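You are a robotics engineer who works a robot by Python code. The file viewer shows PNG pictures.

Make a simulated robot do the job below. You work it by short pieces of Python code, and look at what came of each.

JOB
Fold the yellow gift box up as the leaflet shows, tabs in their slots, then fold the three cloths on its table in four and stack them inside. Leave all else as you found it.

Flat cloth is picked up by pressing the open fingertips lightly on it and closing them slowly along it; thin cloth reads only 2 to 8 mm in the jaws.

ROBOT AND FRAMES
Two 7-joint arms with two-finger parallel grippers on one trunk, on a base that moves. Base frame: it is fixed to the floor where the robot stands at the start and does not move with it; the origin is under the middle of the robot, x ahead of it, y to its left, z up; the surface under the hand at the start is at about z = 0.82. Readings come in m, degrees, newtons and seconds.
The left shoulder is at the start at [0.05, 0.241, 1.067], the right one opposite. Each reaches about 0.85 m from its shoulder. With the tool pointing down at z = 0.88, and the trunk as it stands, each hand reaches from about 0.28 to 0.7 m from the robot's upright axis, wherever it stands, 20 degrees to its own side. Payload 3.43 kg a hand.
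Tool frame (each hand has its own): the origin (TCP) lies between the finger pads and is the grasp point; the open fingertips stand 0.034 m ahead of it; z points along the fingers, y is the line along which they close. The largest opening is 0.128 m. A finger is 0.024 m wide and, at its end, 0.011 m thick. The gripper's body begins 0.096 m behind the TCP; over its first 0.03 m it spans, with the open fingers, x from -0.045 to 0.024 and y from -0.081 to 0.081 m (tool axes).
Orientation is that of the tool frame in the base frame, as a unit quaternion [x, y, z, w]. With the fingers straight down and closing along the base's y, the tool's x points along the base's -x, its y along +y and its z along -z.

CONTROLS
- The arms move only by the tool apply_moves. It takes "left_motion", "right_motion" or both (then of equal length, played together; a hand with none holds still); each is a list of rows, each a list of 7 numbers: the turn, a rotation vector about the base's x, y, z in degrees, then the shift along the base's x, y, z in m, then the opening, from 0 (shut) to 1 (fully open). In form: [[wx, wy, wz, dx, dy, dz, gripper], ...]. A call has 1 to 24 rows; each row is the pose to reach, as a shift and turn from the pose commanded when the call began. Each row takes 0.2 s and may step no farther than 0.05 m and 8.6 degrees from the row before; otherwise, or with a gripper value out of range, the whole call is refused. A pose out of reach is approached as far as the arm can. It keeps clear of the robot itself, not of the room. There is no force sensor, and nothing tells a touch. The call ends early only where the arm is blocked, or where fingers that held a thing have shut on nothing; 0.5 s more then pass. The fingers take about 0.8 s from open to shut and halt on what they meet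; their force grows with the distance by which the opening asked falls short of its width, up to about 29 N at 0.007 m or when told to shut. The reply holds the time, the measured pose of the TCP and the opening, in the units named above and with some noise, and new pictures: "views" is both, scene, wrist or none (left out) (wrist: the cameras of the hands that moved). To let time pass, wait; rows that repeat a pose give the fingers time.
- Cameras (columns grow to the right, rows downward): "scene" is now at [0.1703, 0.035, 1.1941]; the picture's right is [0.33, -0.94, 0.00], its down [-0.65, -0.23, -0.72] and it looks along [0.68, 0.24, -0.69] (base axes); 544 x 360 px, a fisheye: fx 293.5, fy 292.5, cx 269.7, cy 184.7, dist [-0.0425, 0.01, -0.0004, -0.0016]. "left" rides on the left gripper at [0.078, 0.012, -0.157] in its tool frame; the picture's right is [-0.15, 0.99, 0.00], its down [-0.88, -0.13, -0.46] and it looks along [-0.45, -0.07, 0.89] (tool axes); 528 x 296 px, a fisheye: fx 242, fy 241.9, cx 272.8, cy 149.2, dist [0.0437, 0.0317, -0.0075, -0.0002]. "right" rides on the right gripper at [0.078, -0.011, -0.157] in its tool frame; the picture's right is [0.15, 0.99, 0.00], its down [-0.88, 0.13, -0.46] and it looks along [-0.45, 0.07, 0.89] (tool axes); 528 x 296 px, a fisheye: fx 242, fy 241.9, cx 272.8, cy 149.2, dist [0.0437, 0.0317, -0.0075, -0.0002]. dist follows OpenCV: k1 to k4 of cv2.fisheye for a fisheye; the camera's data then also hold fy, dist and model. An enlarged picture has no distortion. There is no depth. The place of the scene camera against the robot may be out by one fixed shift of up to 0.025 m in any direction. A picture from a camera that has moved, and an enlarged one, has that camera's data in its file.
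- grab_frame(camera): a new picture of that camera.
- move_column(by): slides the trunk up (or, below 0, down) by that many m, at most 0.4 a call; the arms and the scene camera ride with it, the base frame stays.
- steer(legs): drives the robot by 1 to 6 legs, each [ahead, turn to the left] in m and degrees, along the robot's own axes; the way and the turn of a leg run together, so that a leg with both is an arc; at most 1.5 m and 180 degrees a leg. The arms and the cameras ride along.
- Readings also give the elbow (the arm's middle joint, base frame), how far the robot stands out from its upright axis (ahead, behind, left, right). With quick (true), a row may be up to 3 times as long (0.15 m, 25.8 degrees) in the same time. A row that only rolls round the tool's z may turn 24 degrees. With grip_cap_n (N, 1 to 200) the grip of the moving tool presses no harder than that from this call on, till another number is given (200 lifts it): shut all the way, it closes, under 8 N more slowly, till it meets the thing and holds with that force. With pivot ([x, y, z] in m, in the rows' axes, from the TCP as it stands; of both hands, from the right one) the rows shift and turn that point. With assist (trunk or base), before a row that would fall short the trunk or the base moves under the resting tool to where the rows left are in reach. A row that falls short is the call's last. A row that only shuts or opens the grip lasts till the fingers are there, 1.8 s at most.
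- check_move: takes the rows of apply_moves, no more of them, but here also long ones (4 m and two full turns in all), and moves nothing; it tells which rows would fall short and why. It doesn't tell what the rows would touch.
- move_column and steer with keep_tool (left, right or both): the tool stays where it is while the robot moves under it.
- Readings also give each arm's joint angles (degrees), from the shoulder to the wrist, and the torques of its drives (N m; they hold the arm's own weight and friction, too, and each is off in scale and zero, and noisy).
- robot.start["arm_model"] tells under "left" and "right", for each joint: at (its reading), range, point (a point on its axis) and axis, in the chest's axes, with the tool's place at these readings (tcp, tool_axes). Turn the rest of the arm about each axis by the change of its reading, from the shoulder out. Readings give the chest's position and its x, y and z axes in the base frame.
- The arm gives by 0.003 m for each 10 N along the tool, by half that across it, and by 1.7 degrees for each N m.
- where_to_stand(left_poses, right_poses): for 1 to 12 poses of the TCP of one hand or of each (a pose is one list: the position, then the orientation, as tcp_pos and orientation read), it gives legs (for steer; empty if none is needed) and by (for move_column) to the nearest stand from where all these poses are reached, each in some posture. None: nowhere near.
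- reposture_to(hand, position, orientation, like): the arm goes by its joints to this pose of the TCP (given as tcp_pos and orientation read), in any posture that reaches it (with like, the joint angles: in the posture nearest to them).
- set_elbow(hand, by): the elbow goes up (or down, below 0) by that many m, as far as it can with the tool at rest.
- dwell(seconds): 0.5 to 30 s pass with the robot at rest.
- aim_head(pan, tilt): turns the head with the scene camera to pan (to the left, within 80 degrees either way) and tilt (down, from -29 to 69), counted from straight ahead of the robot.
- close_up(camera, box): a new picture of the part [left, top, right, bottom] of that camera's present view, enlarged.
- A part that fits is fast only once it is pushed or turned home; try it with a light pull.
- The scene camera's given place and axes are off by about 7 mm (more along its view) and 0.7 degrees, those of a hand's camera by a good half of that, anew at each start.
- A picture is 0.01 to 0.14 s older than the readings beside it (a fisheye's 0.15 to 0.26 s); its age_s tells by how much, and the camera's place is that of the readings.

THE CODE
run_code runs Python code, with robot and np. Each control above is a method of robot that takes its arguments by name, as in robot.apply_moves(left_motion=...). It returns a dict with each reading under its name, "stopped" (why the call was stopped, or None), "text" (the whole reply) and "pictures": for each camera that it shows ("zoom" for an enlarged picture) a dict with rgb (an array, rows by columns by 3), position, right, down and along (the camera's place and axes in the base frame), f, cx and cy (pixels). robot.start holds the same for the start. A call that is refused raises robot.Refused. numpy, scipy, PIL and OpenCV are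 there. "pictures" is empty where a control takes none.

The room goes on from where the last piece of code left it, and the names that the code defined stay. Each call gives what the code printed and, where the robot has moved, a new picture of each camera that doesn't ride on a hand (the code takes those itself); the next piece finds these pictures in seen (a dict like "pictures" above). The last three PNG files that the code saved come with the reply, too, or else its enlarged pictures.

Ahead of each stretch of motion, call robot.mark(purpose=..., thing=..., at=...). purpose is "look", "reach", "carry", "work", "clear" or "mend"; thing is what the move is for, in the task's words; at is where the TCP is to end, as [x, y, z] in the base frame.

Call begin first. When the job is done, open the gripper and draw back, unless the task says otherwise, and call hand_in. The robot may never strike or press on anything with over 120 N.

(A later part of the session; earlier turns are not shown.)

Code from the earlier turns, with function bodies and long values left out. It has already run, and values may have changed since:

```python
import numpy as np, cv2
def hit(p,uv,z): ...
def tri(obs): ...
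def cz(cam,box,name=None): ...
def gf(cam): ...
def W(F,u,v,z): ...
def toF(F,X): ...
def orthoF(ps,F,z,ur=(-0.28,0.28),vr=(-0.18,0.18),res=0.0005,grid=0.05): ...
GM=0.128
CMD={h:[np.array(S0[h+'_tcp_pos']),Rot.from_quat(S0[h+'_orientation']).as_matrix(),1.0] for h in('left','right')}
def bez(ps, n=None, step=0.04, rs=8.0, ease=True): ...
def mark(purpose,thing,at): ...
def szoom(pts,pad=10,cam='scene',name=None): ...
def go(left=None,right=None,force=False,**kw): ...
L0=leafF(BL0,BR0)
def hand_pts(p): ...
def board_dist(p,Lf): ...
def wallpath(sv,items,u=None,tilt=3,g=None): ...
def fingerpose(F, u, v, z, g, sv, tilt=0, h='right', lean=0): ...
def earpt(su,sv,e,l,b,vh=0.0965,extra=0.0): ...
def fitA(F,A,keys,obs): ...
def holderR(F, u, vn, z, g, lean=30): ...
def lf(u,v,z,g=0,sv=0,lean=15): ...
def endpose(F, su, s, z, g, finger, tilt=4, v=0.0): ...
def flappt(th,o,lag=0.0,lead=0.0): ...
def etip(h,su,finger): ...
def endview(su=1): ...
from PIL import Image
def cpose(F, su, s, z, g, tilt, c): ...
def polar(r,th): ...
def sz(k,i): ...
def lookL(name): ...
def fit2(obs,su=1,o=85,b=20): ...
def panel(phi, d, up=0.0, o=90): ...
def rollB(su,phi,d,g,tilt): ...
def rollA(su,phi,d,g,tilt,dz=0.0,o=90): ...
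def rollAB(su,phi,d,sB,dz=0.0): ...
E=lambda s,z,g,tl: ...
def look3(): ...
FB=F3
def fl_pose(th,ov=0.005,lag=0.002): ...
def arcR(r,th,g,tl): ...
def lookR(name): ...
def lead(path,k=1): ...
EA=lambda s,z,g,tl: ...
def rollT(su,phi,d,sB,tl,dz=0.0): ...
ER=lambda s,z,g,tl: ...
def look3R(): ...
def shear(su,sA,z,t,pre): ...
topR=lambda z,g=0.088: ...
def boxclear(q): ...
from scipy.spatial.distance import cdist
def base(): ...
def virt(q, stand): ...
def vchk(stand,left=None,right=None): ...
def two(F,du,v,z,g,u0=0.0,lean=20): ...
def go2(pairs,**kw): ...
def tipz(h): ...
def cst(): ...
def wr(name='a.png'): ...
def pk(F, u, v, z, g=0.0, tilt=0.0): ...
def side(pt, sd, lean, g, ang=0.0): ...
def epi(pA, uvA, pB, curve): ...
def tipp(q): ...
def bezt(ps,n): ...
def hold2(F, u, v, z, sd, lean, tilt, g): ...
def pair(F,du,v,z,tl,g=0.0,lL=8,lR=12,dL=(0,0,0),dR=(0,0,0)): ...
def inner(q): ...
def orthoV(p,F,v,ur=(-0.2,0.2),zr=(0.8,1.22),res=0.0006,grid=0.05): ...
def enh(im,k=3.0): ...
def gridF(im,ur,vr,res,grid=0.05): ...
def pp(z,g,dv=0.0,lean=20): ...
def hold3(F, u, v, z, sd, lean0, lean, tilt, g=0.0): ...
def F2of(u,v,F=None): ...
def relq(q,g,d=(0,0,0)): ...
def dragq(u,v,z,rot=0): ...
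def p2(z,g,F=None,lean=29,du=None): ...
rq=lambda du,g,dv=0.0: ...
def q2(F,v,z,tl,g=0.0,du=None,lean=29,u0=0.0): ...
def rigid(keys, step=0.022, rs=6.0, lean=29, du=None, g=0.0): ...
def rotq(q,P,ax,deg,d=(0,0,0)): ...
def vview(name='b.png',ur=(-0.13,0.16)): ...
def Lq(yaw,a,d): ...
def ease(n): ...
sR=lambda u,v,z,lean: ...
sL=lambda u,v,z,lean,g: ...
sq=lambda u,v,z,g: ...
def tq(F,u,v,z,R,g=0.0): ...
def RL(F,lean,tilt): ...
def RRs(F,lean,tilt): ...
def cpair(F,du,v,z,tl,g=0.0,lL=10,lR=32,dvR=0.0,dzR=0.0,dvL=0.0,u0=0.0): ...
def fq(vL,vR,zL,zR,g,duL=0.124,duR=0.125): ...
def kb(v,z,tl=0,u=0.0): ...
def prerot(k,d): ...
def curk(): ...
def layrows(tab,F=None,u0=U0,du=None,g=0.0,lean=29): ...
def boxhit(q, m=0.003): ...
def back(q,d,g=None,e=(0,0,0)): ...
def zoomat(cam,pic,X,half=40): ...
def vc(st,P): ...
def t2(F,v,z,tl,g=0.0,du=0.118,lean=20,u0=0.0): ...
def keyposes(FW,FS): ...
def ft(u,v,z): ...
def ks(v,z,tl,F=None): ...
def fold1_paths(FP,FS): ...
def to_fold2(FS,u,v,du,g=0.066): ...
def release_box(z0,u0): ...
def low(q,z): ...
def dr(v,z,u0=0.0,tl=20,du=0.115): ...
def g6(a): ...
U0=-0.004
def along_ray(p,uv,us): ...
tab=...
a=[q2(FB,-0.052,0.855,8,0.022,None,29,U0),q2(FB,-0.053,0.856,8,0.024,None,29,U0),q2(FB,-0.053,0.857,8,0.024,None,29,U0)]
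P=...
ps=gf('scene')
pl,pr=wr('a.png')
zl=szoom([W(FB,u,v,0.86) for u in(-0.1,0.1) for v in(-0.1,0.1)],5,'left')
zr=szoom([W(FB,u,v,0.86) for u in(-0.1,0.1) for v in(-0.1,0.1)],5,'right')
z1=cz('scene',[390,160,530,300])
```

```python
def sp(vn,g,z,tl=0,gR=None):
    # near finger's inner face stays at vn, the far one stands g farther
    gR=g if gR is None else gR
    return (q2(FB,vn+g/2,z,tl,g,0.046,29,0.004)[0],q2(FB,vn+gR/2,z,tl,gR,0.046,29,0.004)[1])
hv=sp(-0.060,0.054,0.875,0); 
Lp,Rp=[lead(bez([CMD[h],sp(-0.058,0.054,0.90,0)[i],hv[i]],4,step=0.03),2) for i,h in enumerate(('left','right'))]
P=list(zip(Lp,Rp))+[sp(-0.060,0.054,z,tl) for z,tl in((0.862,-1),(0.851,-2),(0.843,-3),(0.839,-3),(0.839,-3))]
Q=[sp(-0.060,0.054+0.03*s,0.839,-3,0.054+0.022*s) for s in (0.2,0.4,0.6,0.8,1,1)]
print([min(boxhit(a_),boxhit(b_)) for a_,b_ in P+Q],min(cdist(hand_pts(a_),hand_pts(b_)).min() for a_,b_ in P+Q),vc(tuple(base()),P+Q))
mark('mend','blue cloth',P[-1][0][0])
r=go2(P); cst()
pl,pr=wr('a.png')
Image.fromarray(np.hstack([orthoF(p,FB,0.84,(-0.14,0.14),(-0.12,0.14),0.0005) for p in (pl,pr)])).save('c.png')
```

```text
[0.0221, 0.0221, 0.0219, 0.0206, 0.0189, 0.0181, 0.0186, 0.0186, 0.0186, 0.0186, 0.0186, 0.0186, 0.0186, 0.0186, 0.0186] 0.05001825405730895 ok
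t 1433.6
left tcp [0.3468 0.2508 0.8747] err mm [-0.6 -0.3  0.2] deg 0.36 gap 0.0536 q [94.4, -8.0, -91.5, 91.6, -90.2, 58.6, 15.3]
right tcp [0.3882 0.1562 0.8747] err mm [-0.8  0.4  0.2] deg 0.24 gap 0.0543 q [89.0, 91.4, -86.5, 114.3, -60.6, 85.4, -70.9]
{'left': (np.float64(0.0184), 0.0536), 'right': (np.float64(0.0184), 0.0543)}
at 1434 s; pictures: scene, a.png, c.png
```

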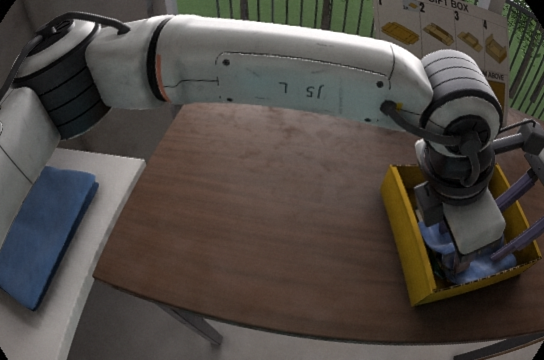

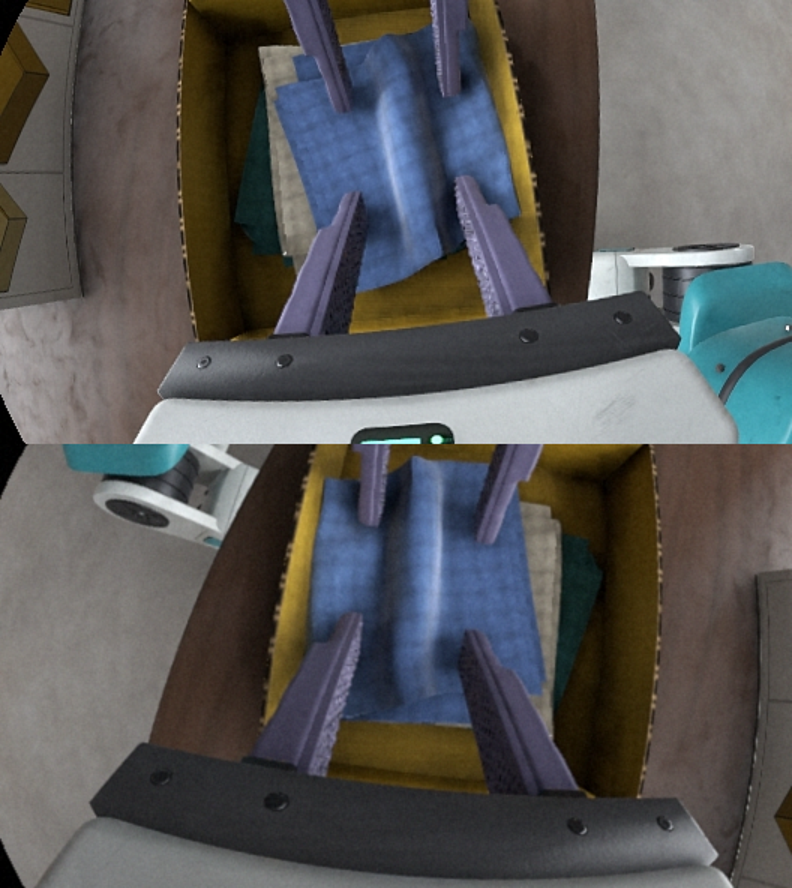

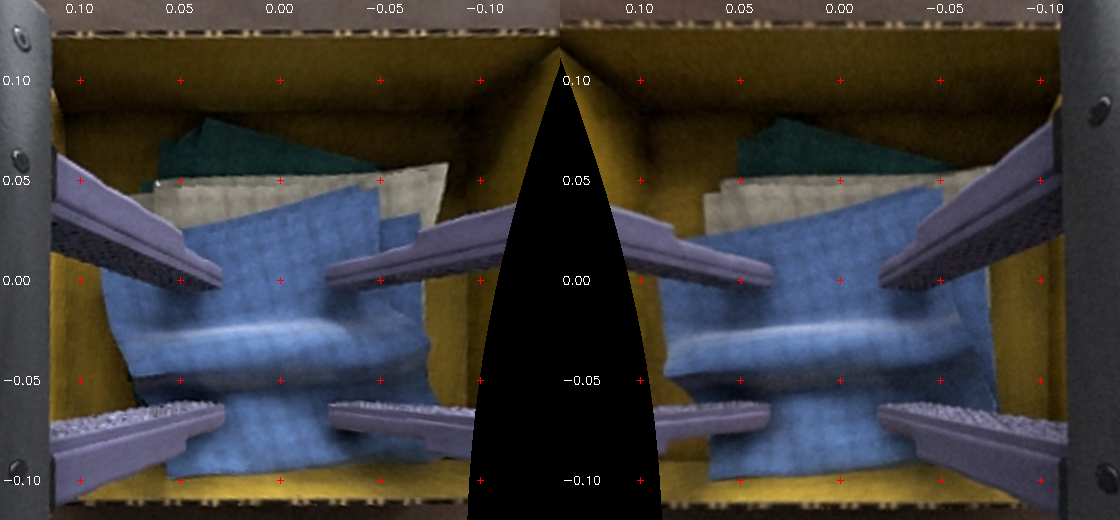

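```python
Q=[sp(-0.060,0.054,0.8372,-3)]+[sp(-0.060,0.054+0.025*s,0.8370,-3,0.054+0.022*s) for s in (0.0,0.2,0.4,0.6,0.8,1,1,1)]
Lq=lead([q[0] for q in Q],1); Rq=lead([q[1] for q in Q],1)
mark('mend','blue cloth',Q[-1][0][0])
r=go(left=Lq,right=Rq); cst()
pl,pr=wr('a.png')
Image.fromarray(np.hstack([orthoF(p,FB,0.84,(-0.14,0.14),(-0.12,0.14),0.0005) for p in (pl,pr)])).save('c.png')
```

```text
t 1435.7
left tcp [0.3576 0.256  0.8732] err mm [-1.3 -0.1  0.7] deg 0.43 gap 0.0784 q [93.9, -7.6, -91.5, 89.7, -89.5, 58.8, 12.6]
right tcp [0.3976 0.1601 0.8732] err mm [-1.4 -0.1  0.7] deg 0.41 gap 0.0759 q [88.6, 89.6, -86.5, 112.3, -60.7, 85.1, -71.3]
{'left': (np.float64(0.0169), 0.0784), 'right': (np.float64(0.0169), 0.0759)}
at 1436 s; pictures: scene, a.png, c.png
```

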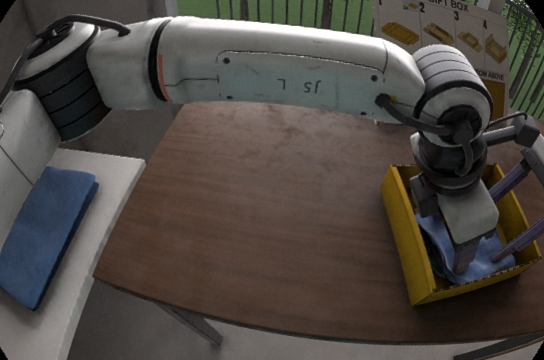

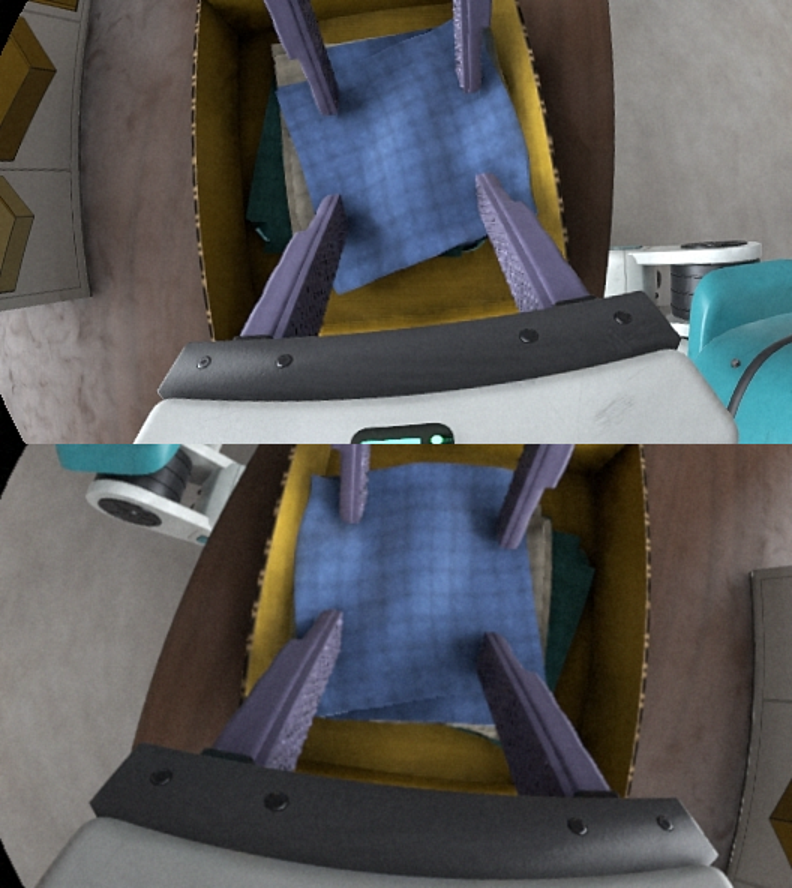

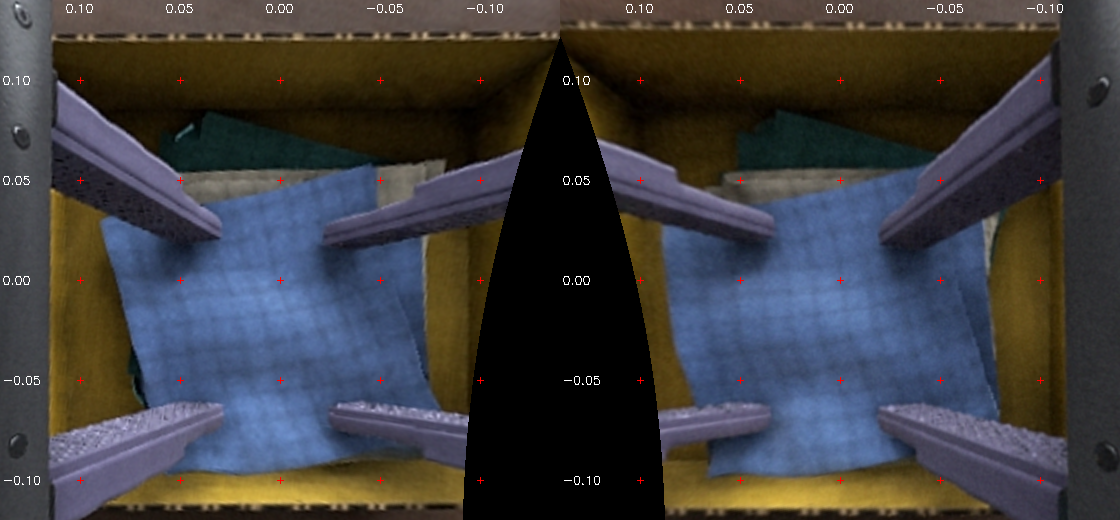

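```python
a=(CMD['left'],CMD['right'])
P=[tuple([q[0]+np.array([0,0,dz])+sd*FB['u']*du_,q[1],q[2]] for q,sd in zip(a,(1,-1))) for dz,du_ in((0.005,0),(0.016,0.001),(0.034,0.005),(0.056,0.012),(0.076,0.021),(0.088,0.028))]
print([min(boxhit(a_),boxhit(b_)) for a_,b_ in P])
mark('clear','blue cloth',P[-1][0][0])
r=go2(P+[P[-1]],quiet=True); cst()
ps=gf('scene'); pl,pr=wr('a.png')
zl=szoom([W(FB,u,v,0.86) for u in(-0.12,0.12) for v in(-0.1,0.1)],5,'left'); zr=szoom([W(FB,u,v,0.86) for u in(-0.12,0.12) for v in(-0.1,0.1)],5,'right'); z1=cz('scene',[390,160,530,300])
Image.fromarray(np.hstack([cv2.resize(g6(z['rgb']),(620,620)) for z in (z1,zl,zr)])).save('b.png')
Image.fromarray(np.hstack([orthoF(p,FB,0.845,(-0.14,0.14),(-0.12,0.14),0.0005) for p in (zl,zr)])).save('c.png')
```

```text
[0.0186, 0.019, 0.0211, 0.0259, 0.0402, 0.0497]
{'left': (np.float64(0.1043), 0.0787), 'right': (np.float64(0.1044), 0.0764)}
at 1437 s; pictures: scene, a.png, b.png, c.png
```

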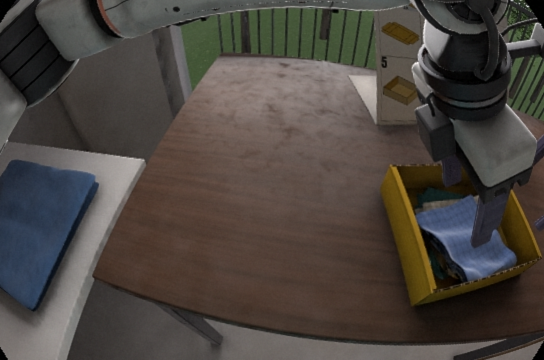

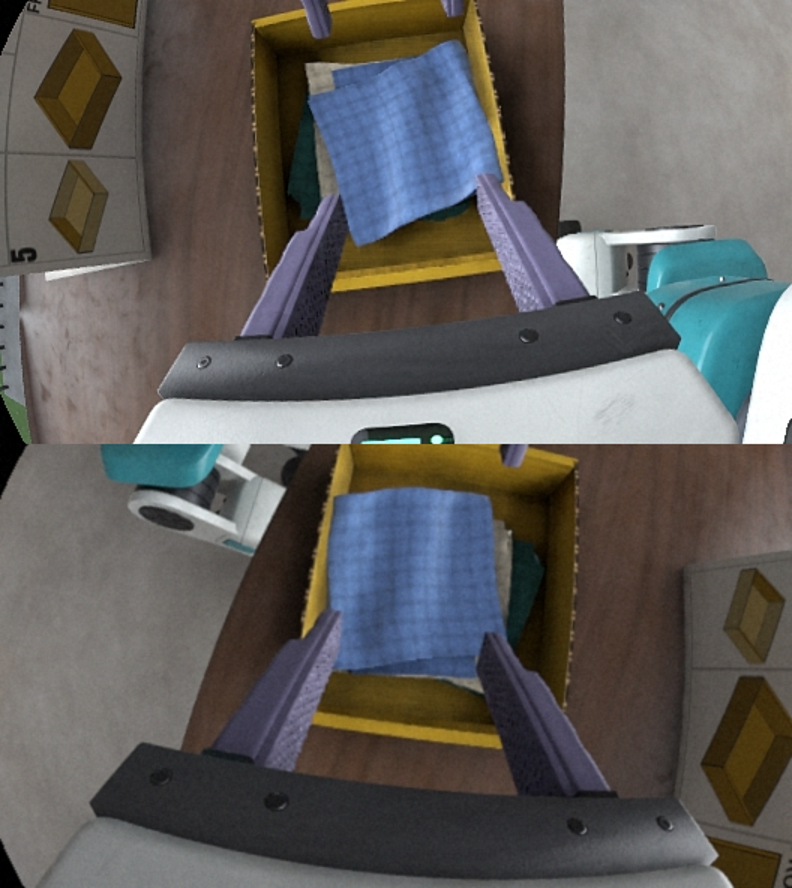

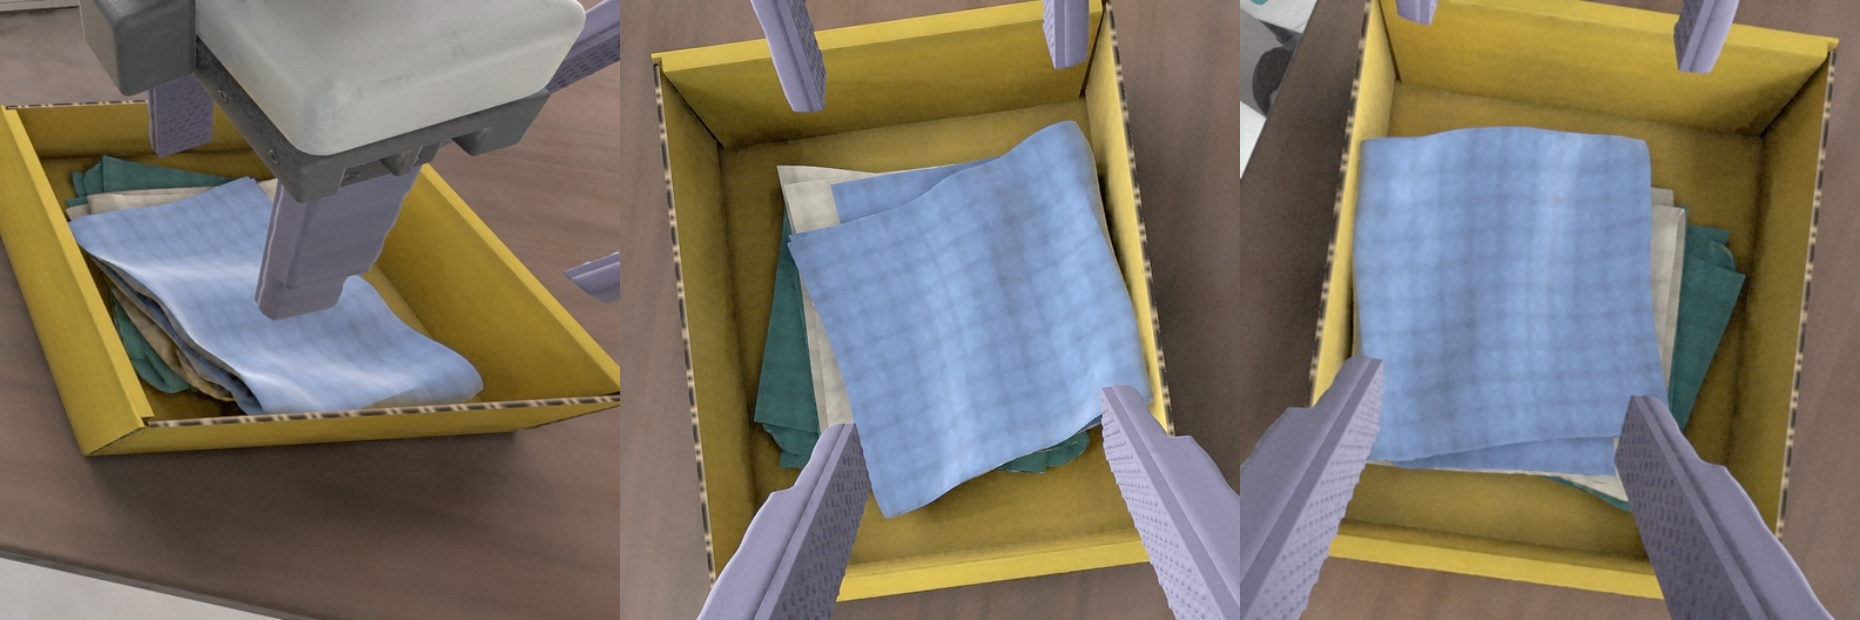

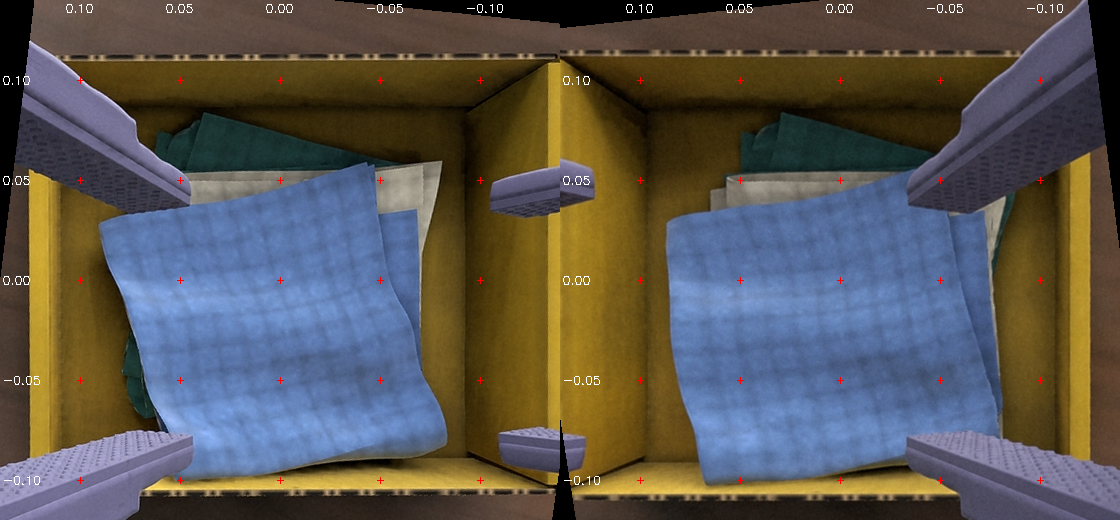

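```python
eL=hold2(FB,0.33,-0.03,1.0,1,12,0,GM); eR=hold2(FB,-0.17,-0.09,1.0,-1,20,5,GM)
cs=[[CMD['left'],relq(CMD['left'],0.09,(0,0,0.06)),eL],[CMD['right'],relq(CMD['right'],0.09,(0,0,0.06)),eR]]
n=max(len(bez(c)) for c in cs); Lp,Rp=[bez(c,n) for c in cs]
print(n,min(min(boxhit(a_),boxhit(b_)) for a_,b_ in zip(Lp,Rp)),min(board_dist(q,L0) for q in Lp+Rp))
mark('clear','yellow gift box',eL[0])
r=go(left=Lp+[eL],right=Rp+[eR]); cst()
ps=gf('scene'); pl,pr=wr('a.png')
z1=cz('scene',[378,150,543,315]); Image.fromarray(g6(z1['rgb'])).resize((900,900)).save('b.png')
pts=[W(FB,u,v,z) for u in(-0.125,0.125) for v in(-0.105,0.105) for z in(0.82,0.885)]
zr=szoom(pts,3,'right'); zl=szoom(pts,3,'left')
Image.fromarray(np.hstack([cv2.resize(g6(z['rgb']),(800,800)) for z in (zl,zr)])).save('c.png')
```

```text
8 0.0609 0.25843754172317523
t 1439.8
left tcp [0.2399 0.4984 1.0355] err mm [-0.9 -0.  -0.3] deg 0.43 gap 0.1279 q [111.4, 28.0, -71.7, 116.1, -61.6, 93.3, 8.8]
right tcp [0.3807 0.0186 1.0364] err mm [-0.3 -0.2  0.5] deg 0.23 gap 0.1281 q [77.3, 100.7, -43.2, 101.2, -57.4, 116.1, -78.9]
{'left': (np.float64(0.1789), 0.1279), 'right': (np.float64(0.1797), 0.1281)}
at 1440 s; pictures: scene, a.png, b.png, c.png
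```

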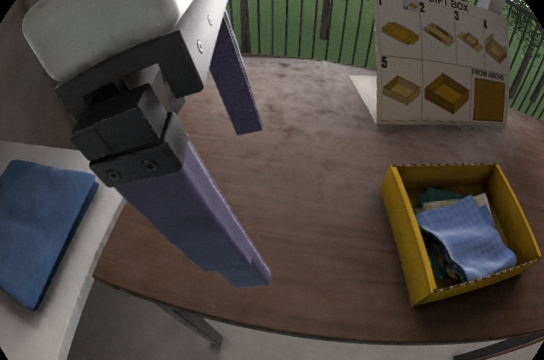

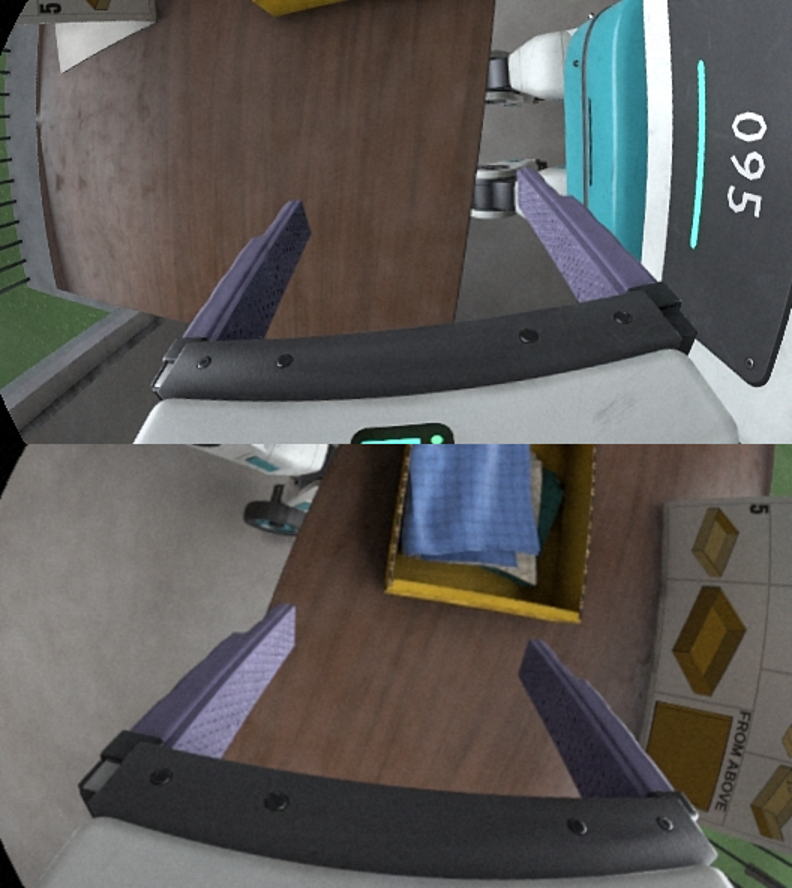

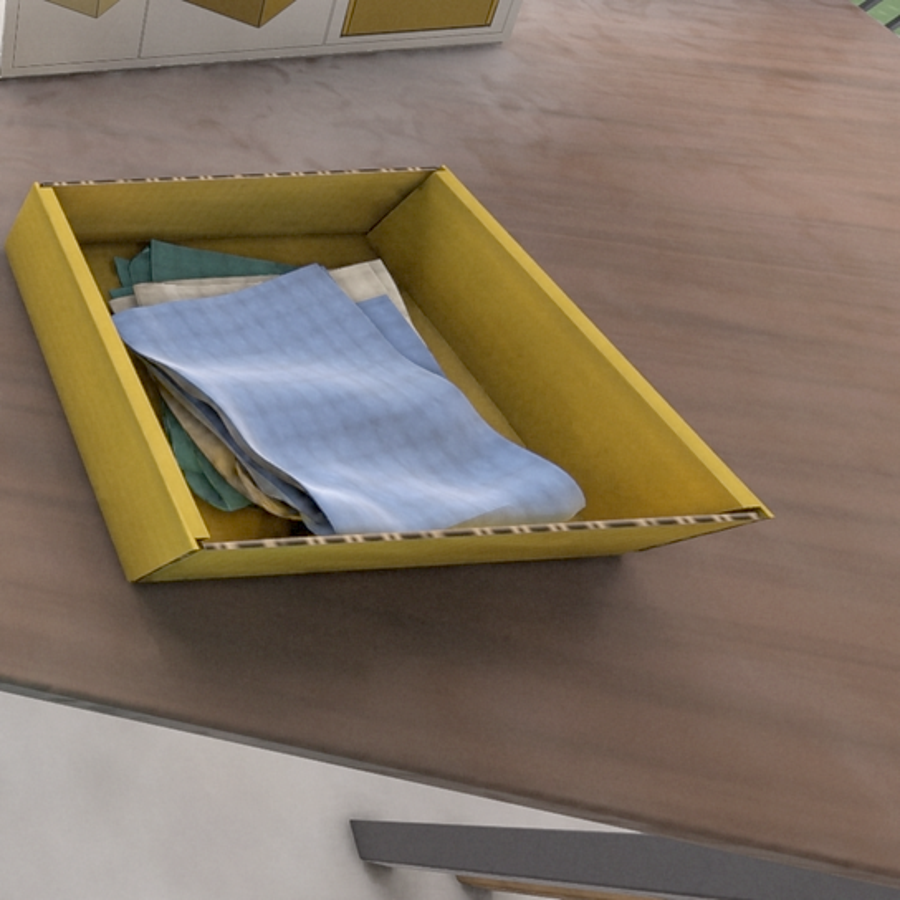

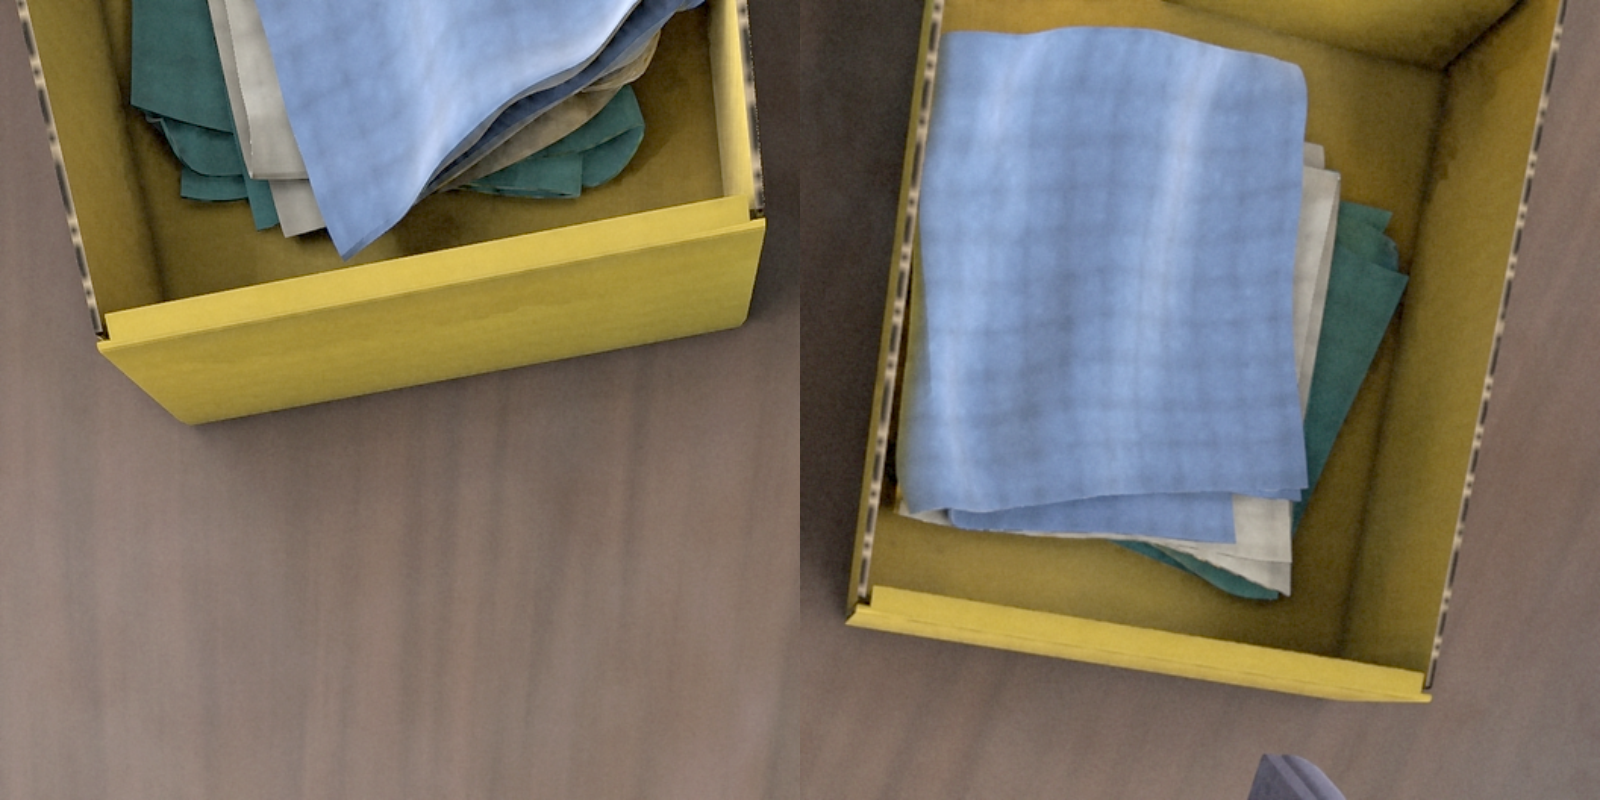

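```python
ps=gf('scene')
print([hit(ps,np.array(uv),0.8255).round(3)[:2] for uv in((377,124),(507,123.5))], L0['c'].round(3), round(L0['ang'],1))
zz=cz('scene',[340,0,520,140])
Image.fromarray(np.hstack([cv2.resize(zz['rgb'],(700,700)),cv2.resize(g6(cz('scene',[378,150,543,315])['rgb']),(700,700))])).save('fin.png')
k=z1['rgb'].shape[1]/900; k2=zr['rgb'].shape[1]/800
X,res=tri([(z1,(318*k,265*k)),(zr,((1303-800)*k2,488*k2))]); print('blue far corner',toF(FB,X).round(3),np.round(res,4))
X,res=tri([(z1,(312*k,490*k)),(zr,((1010-800)*k2,35*k2))]); print('blue near hump',toF(FB,X).round(3),np.round(res,4))
```

```text
[array([0.598, 0.384]), array([0.802, 0.002])] [0.691 0.187 0.   ] 21.6
blue far corner [-0.049  0.059  0.839] [0.0008 0.0008]
blue near hump [ 0.056 -0.076  0.872] [0.0013 0.0013]
at 1440 s; pictures: fin.png
```

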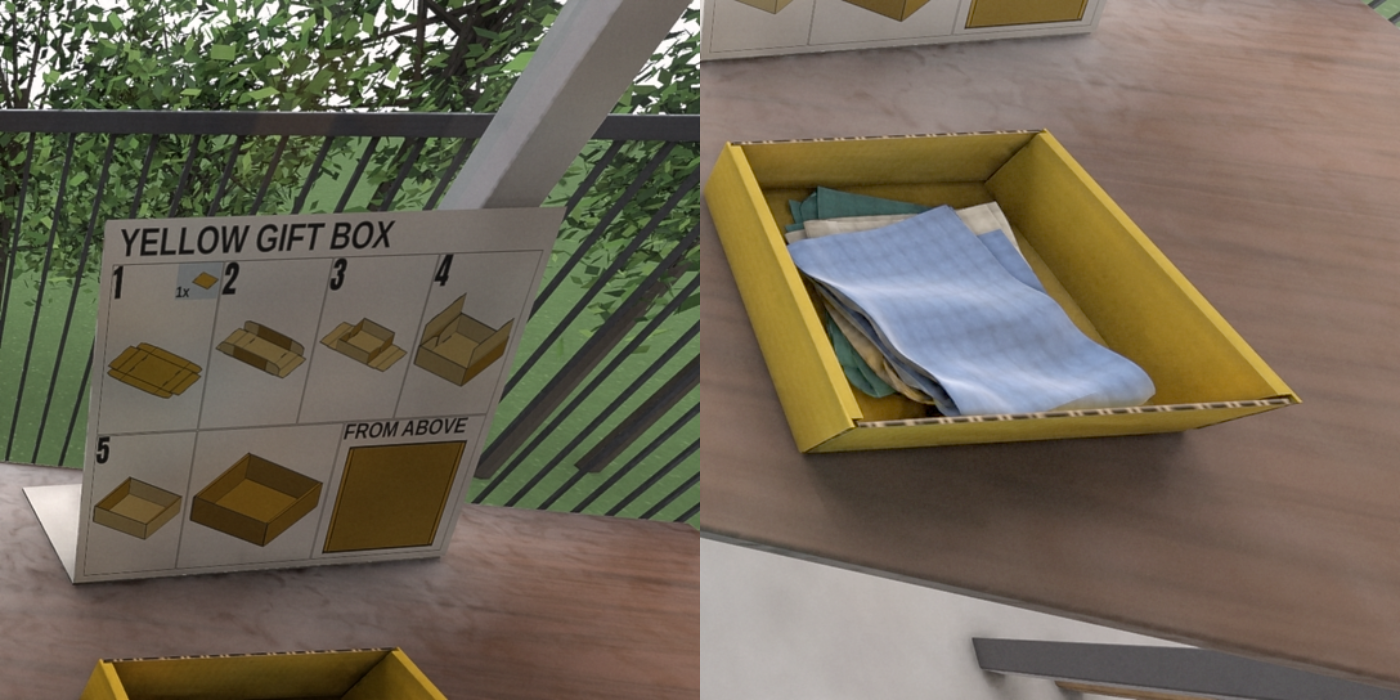

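Request:
hand_in()

```text
Handed in.
```

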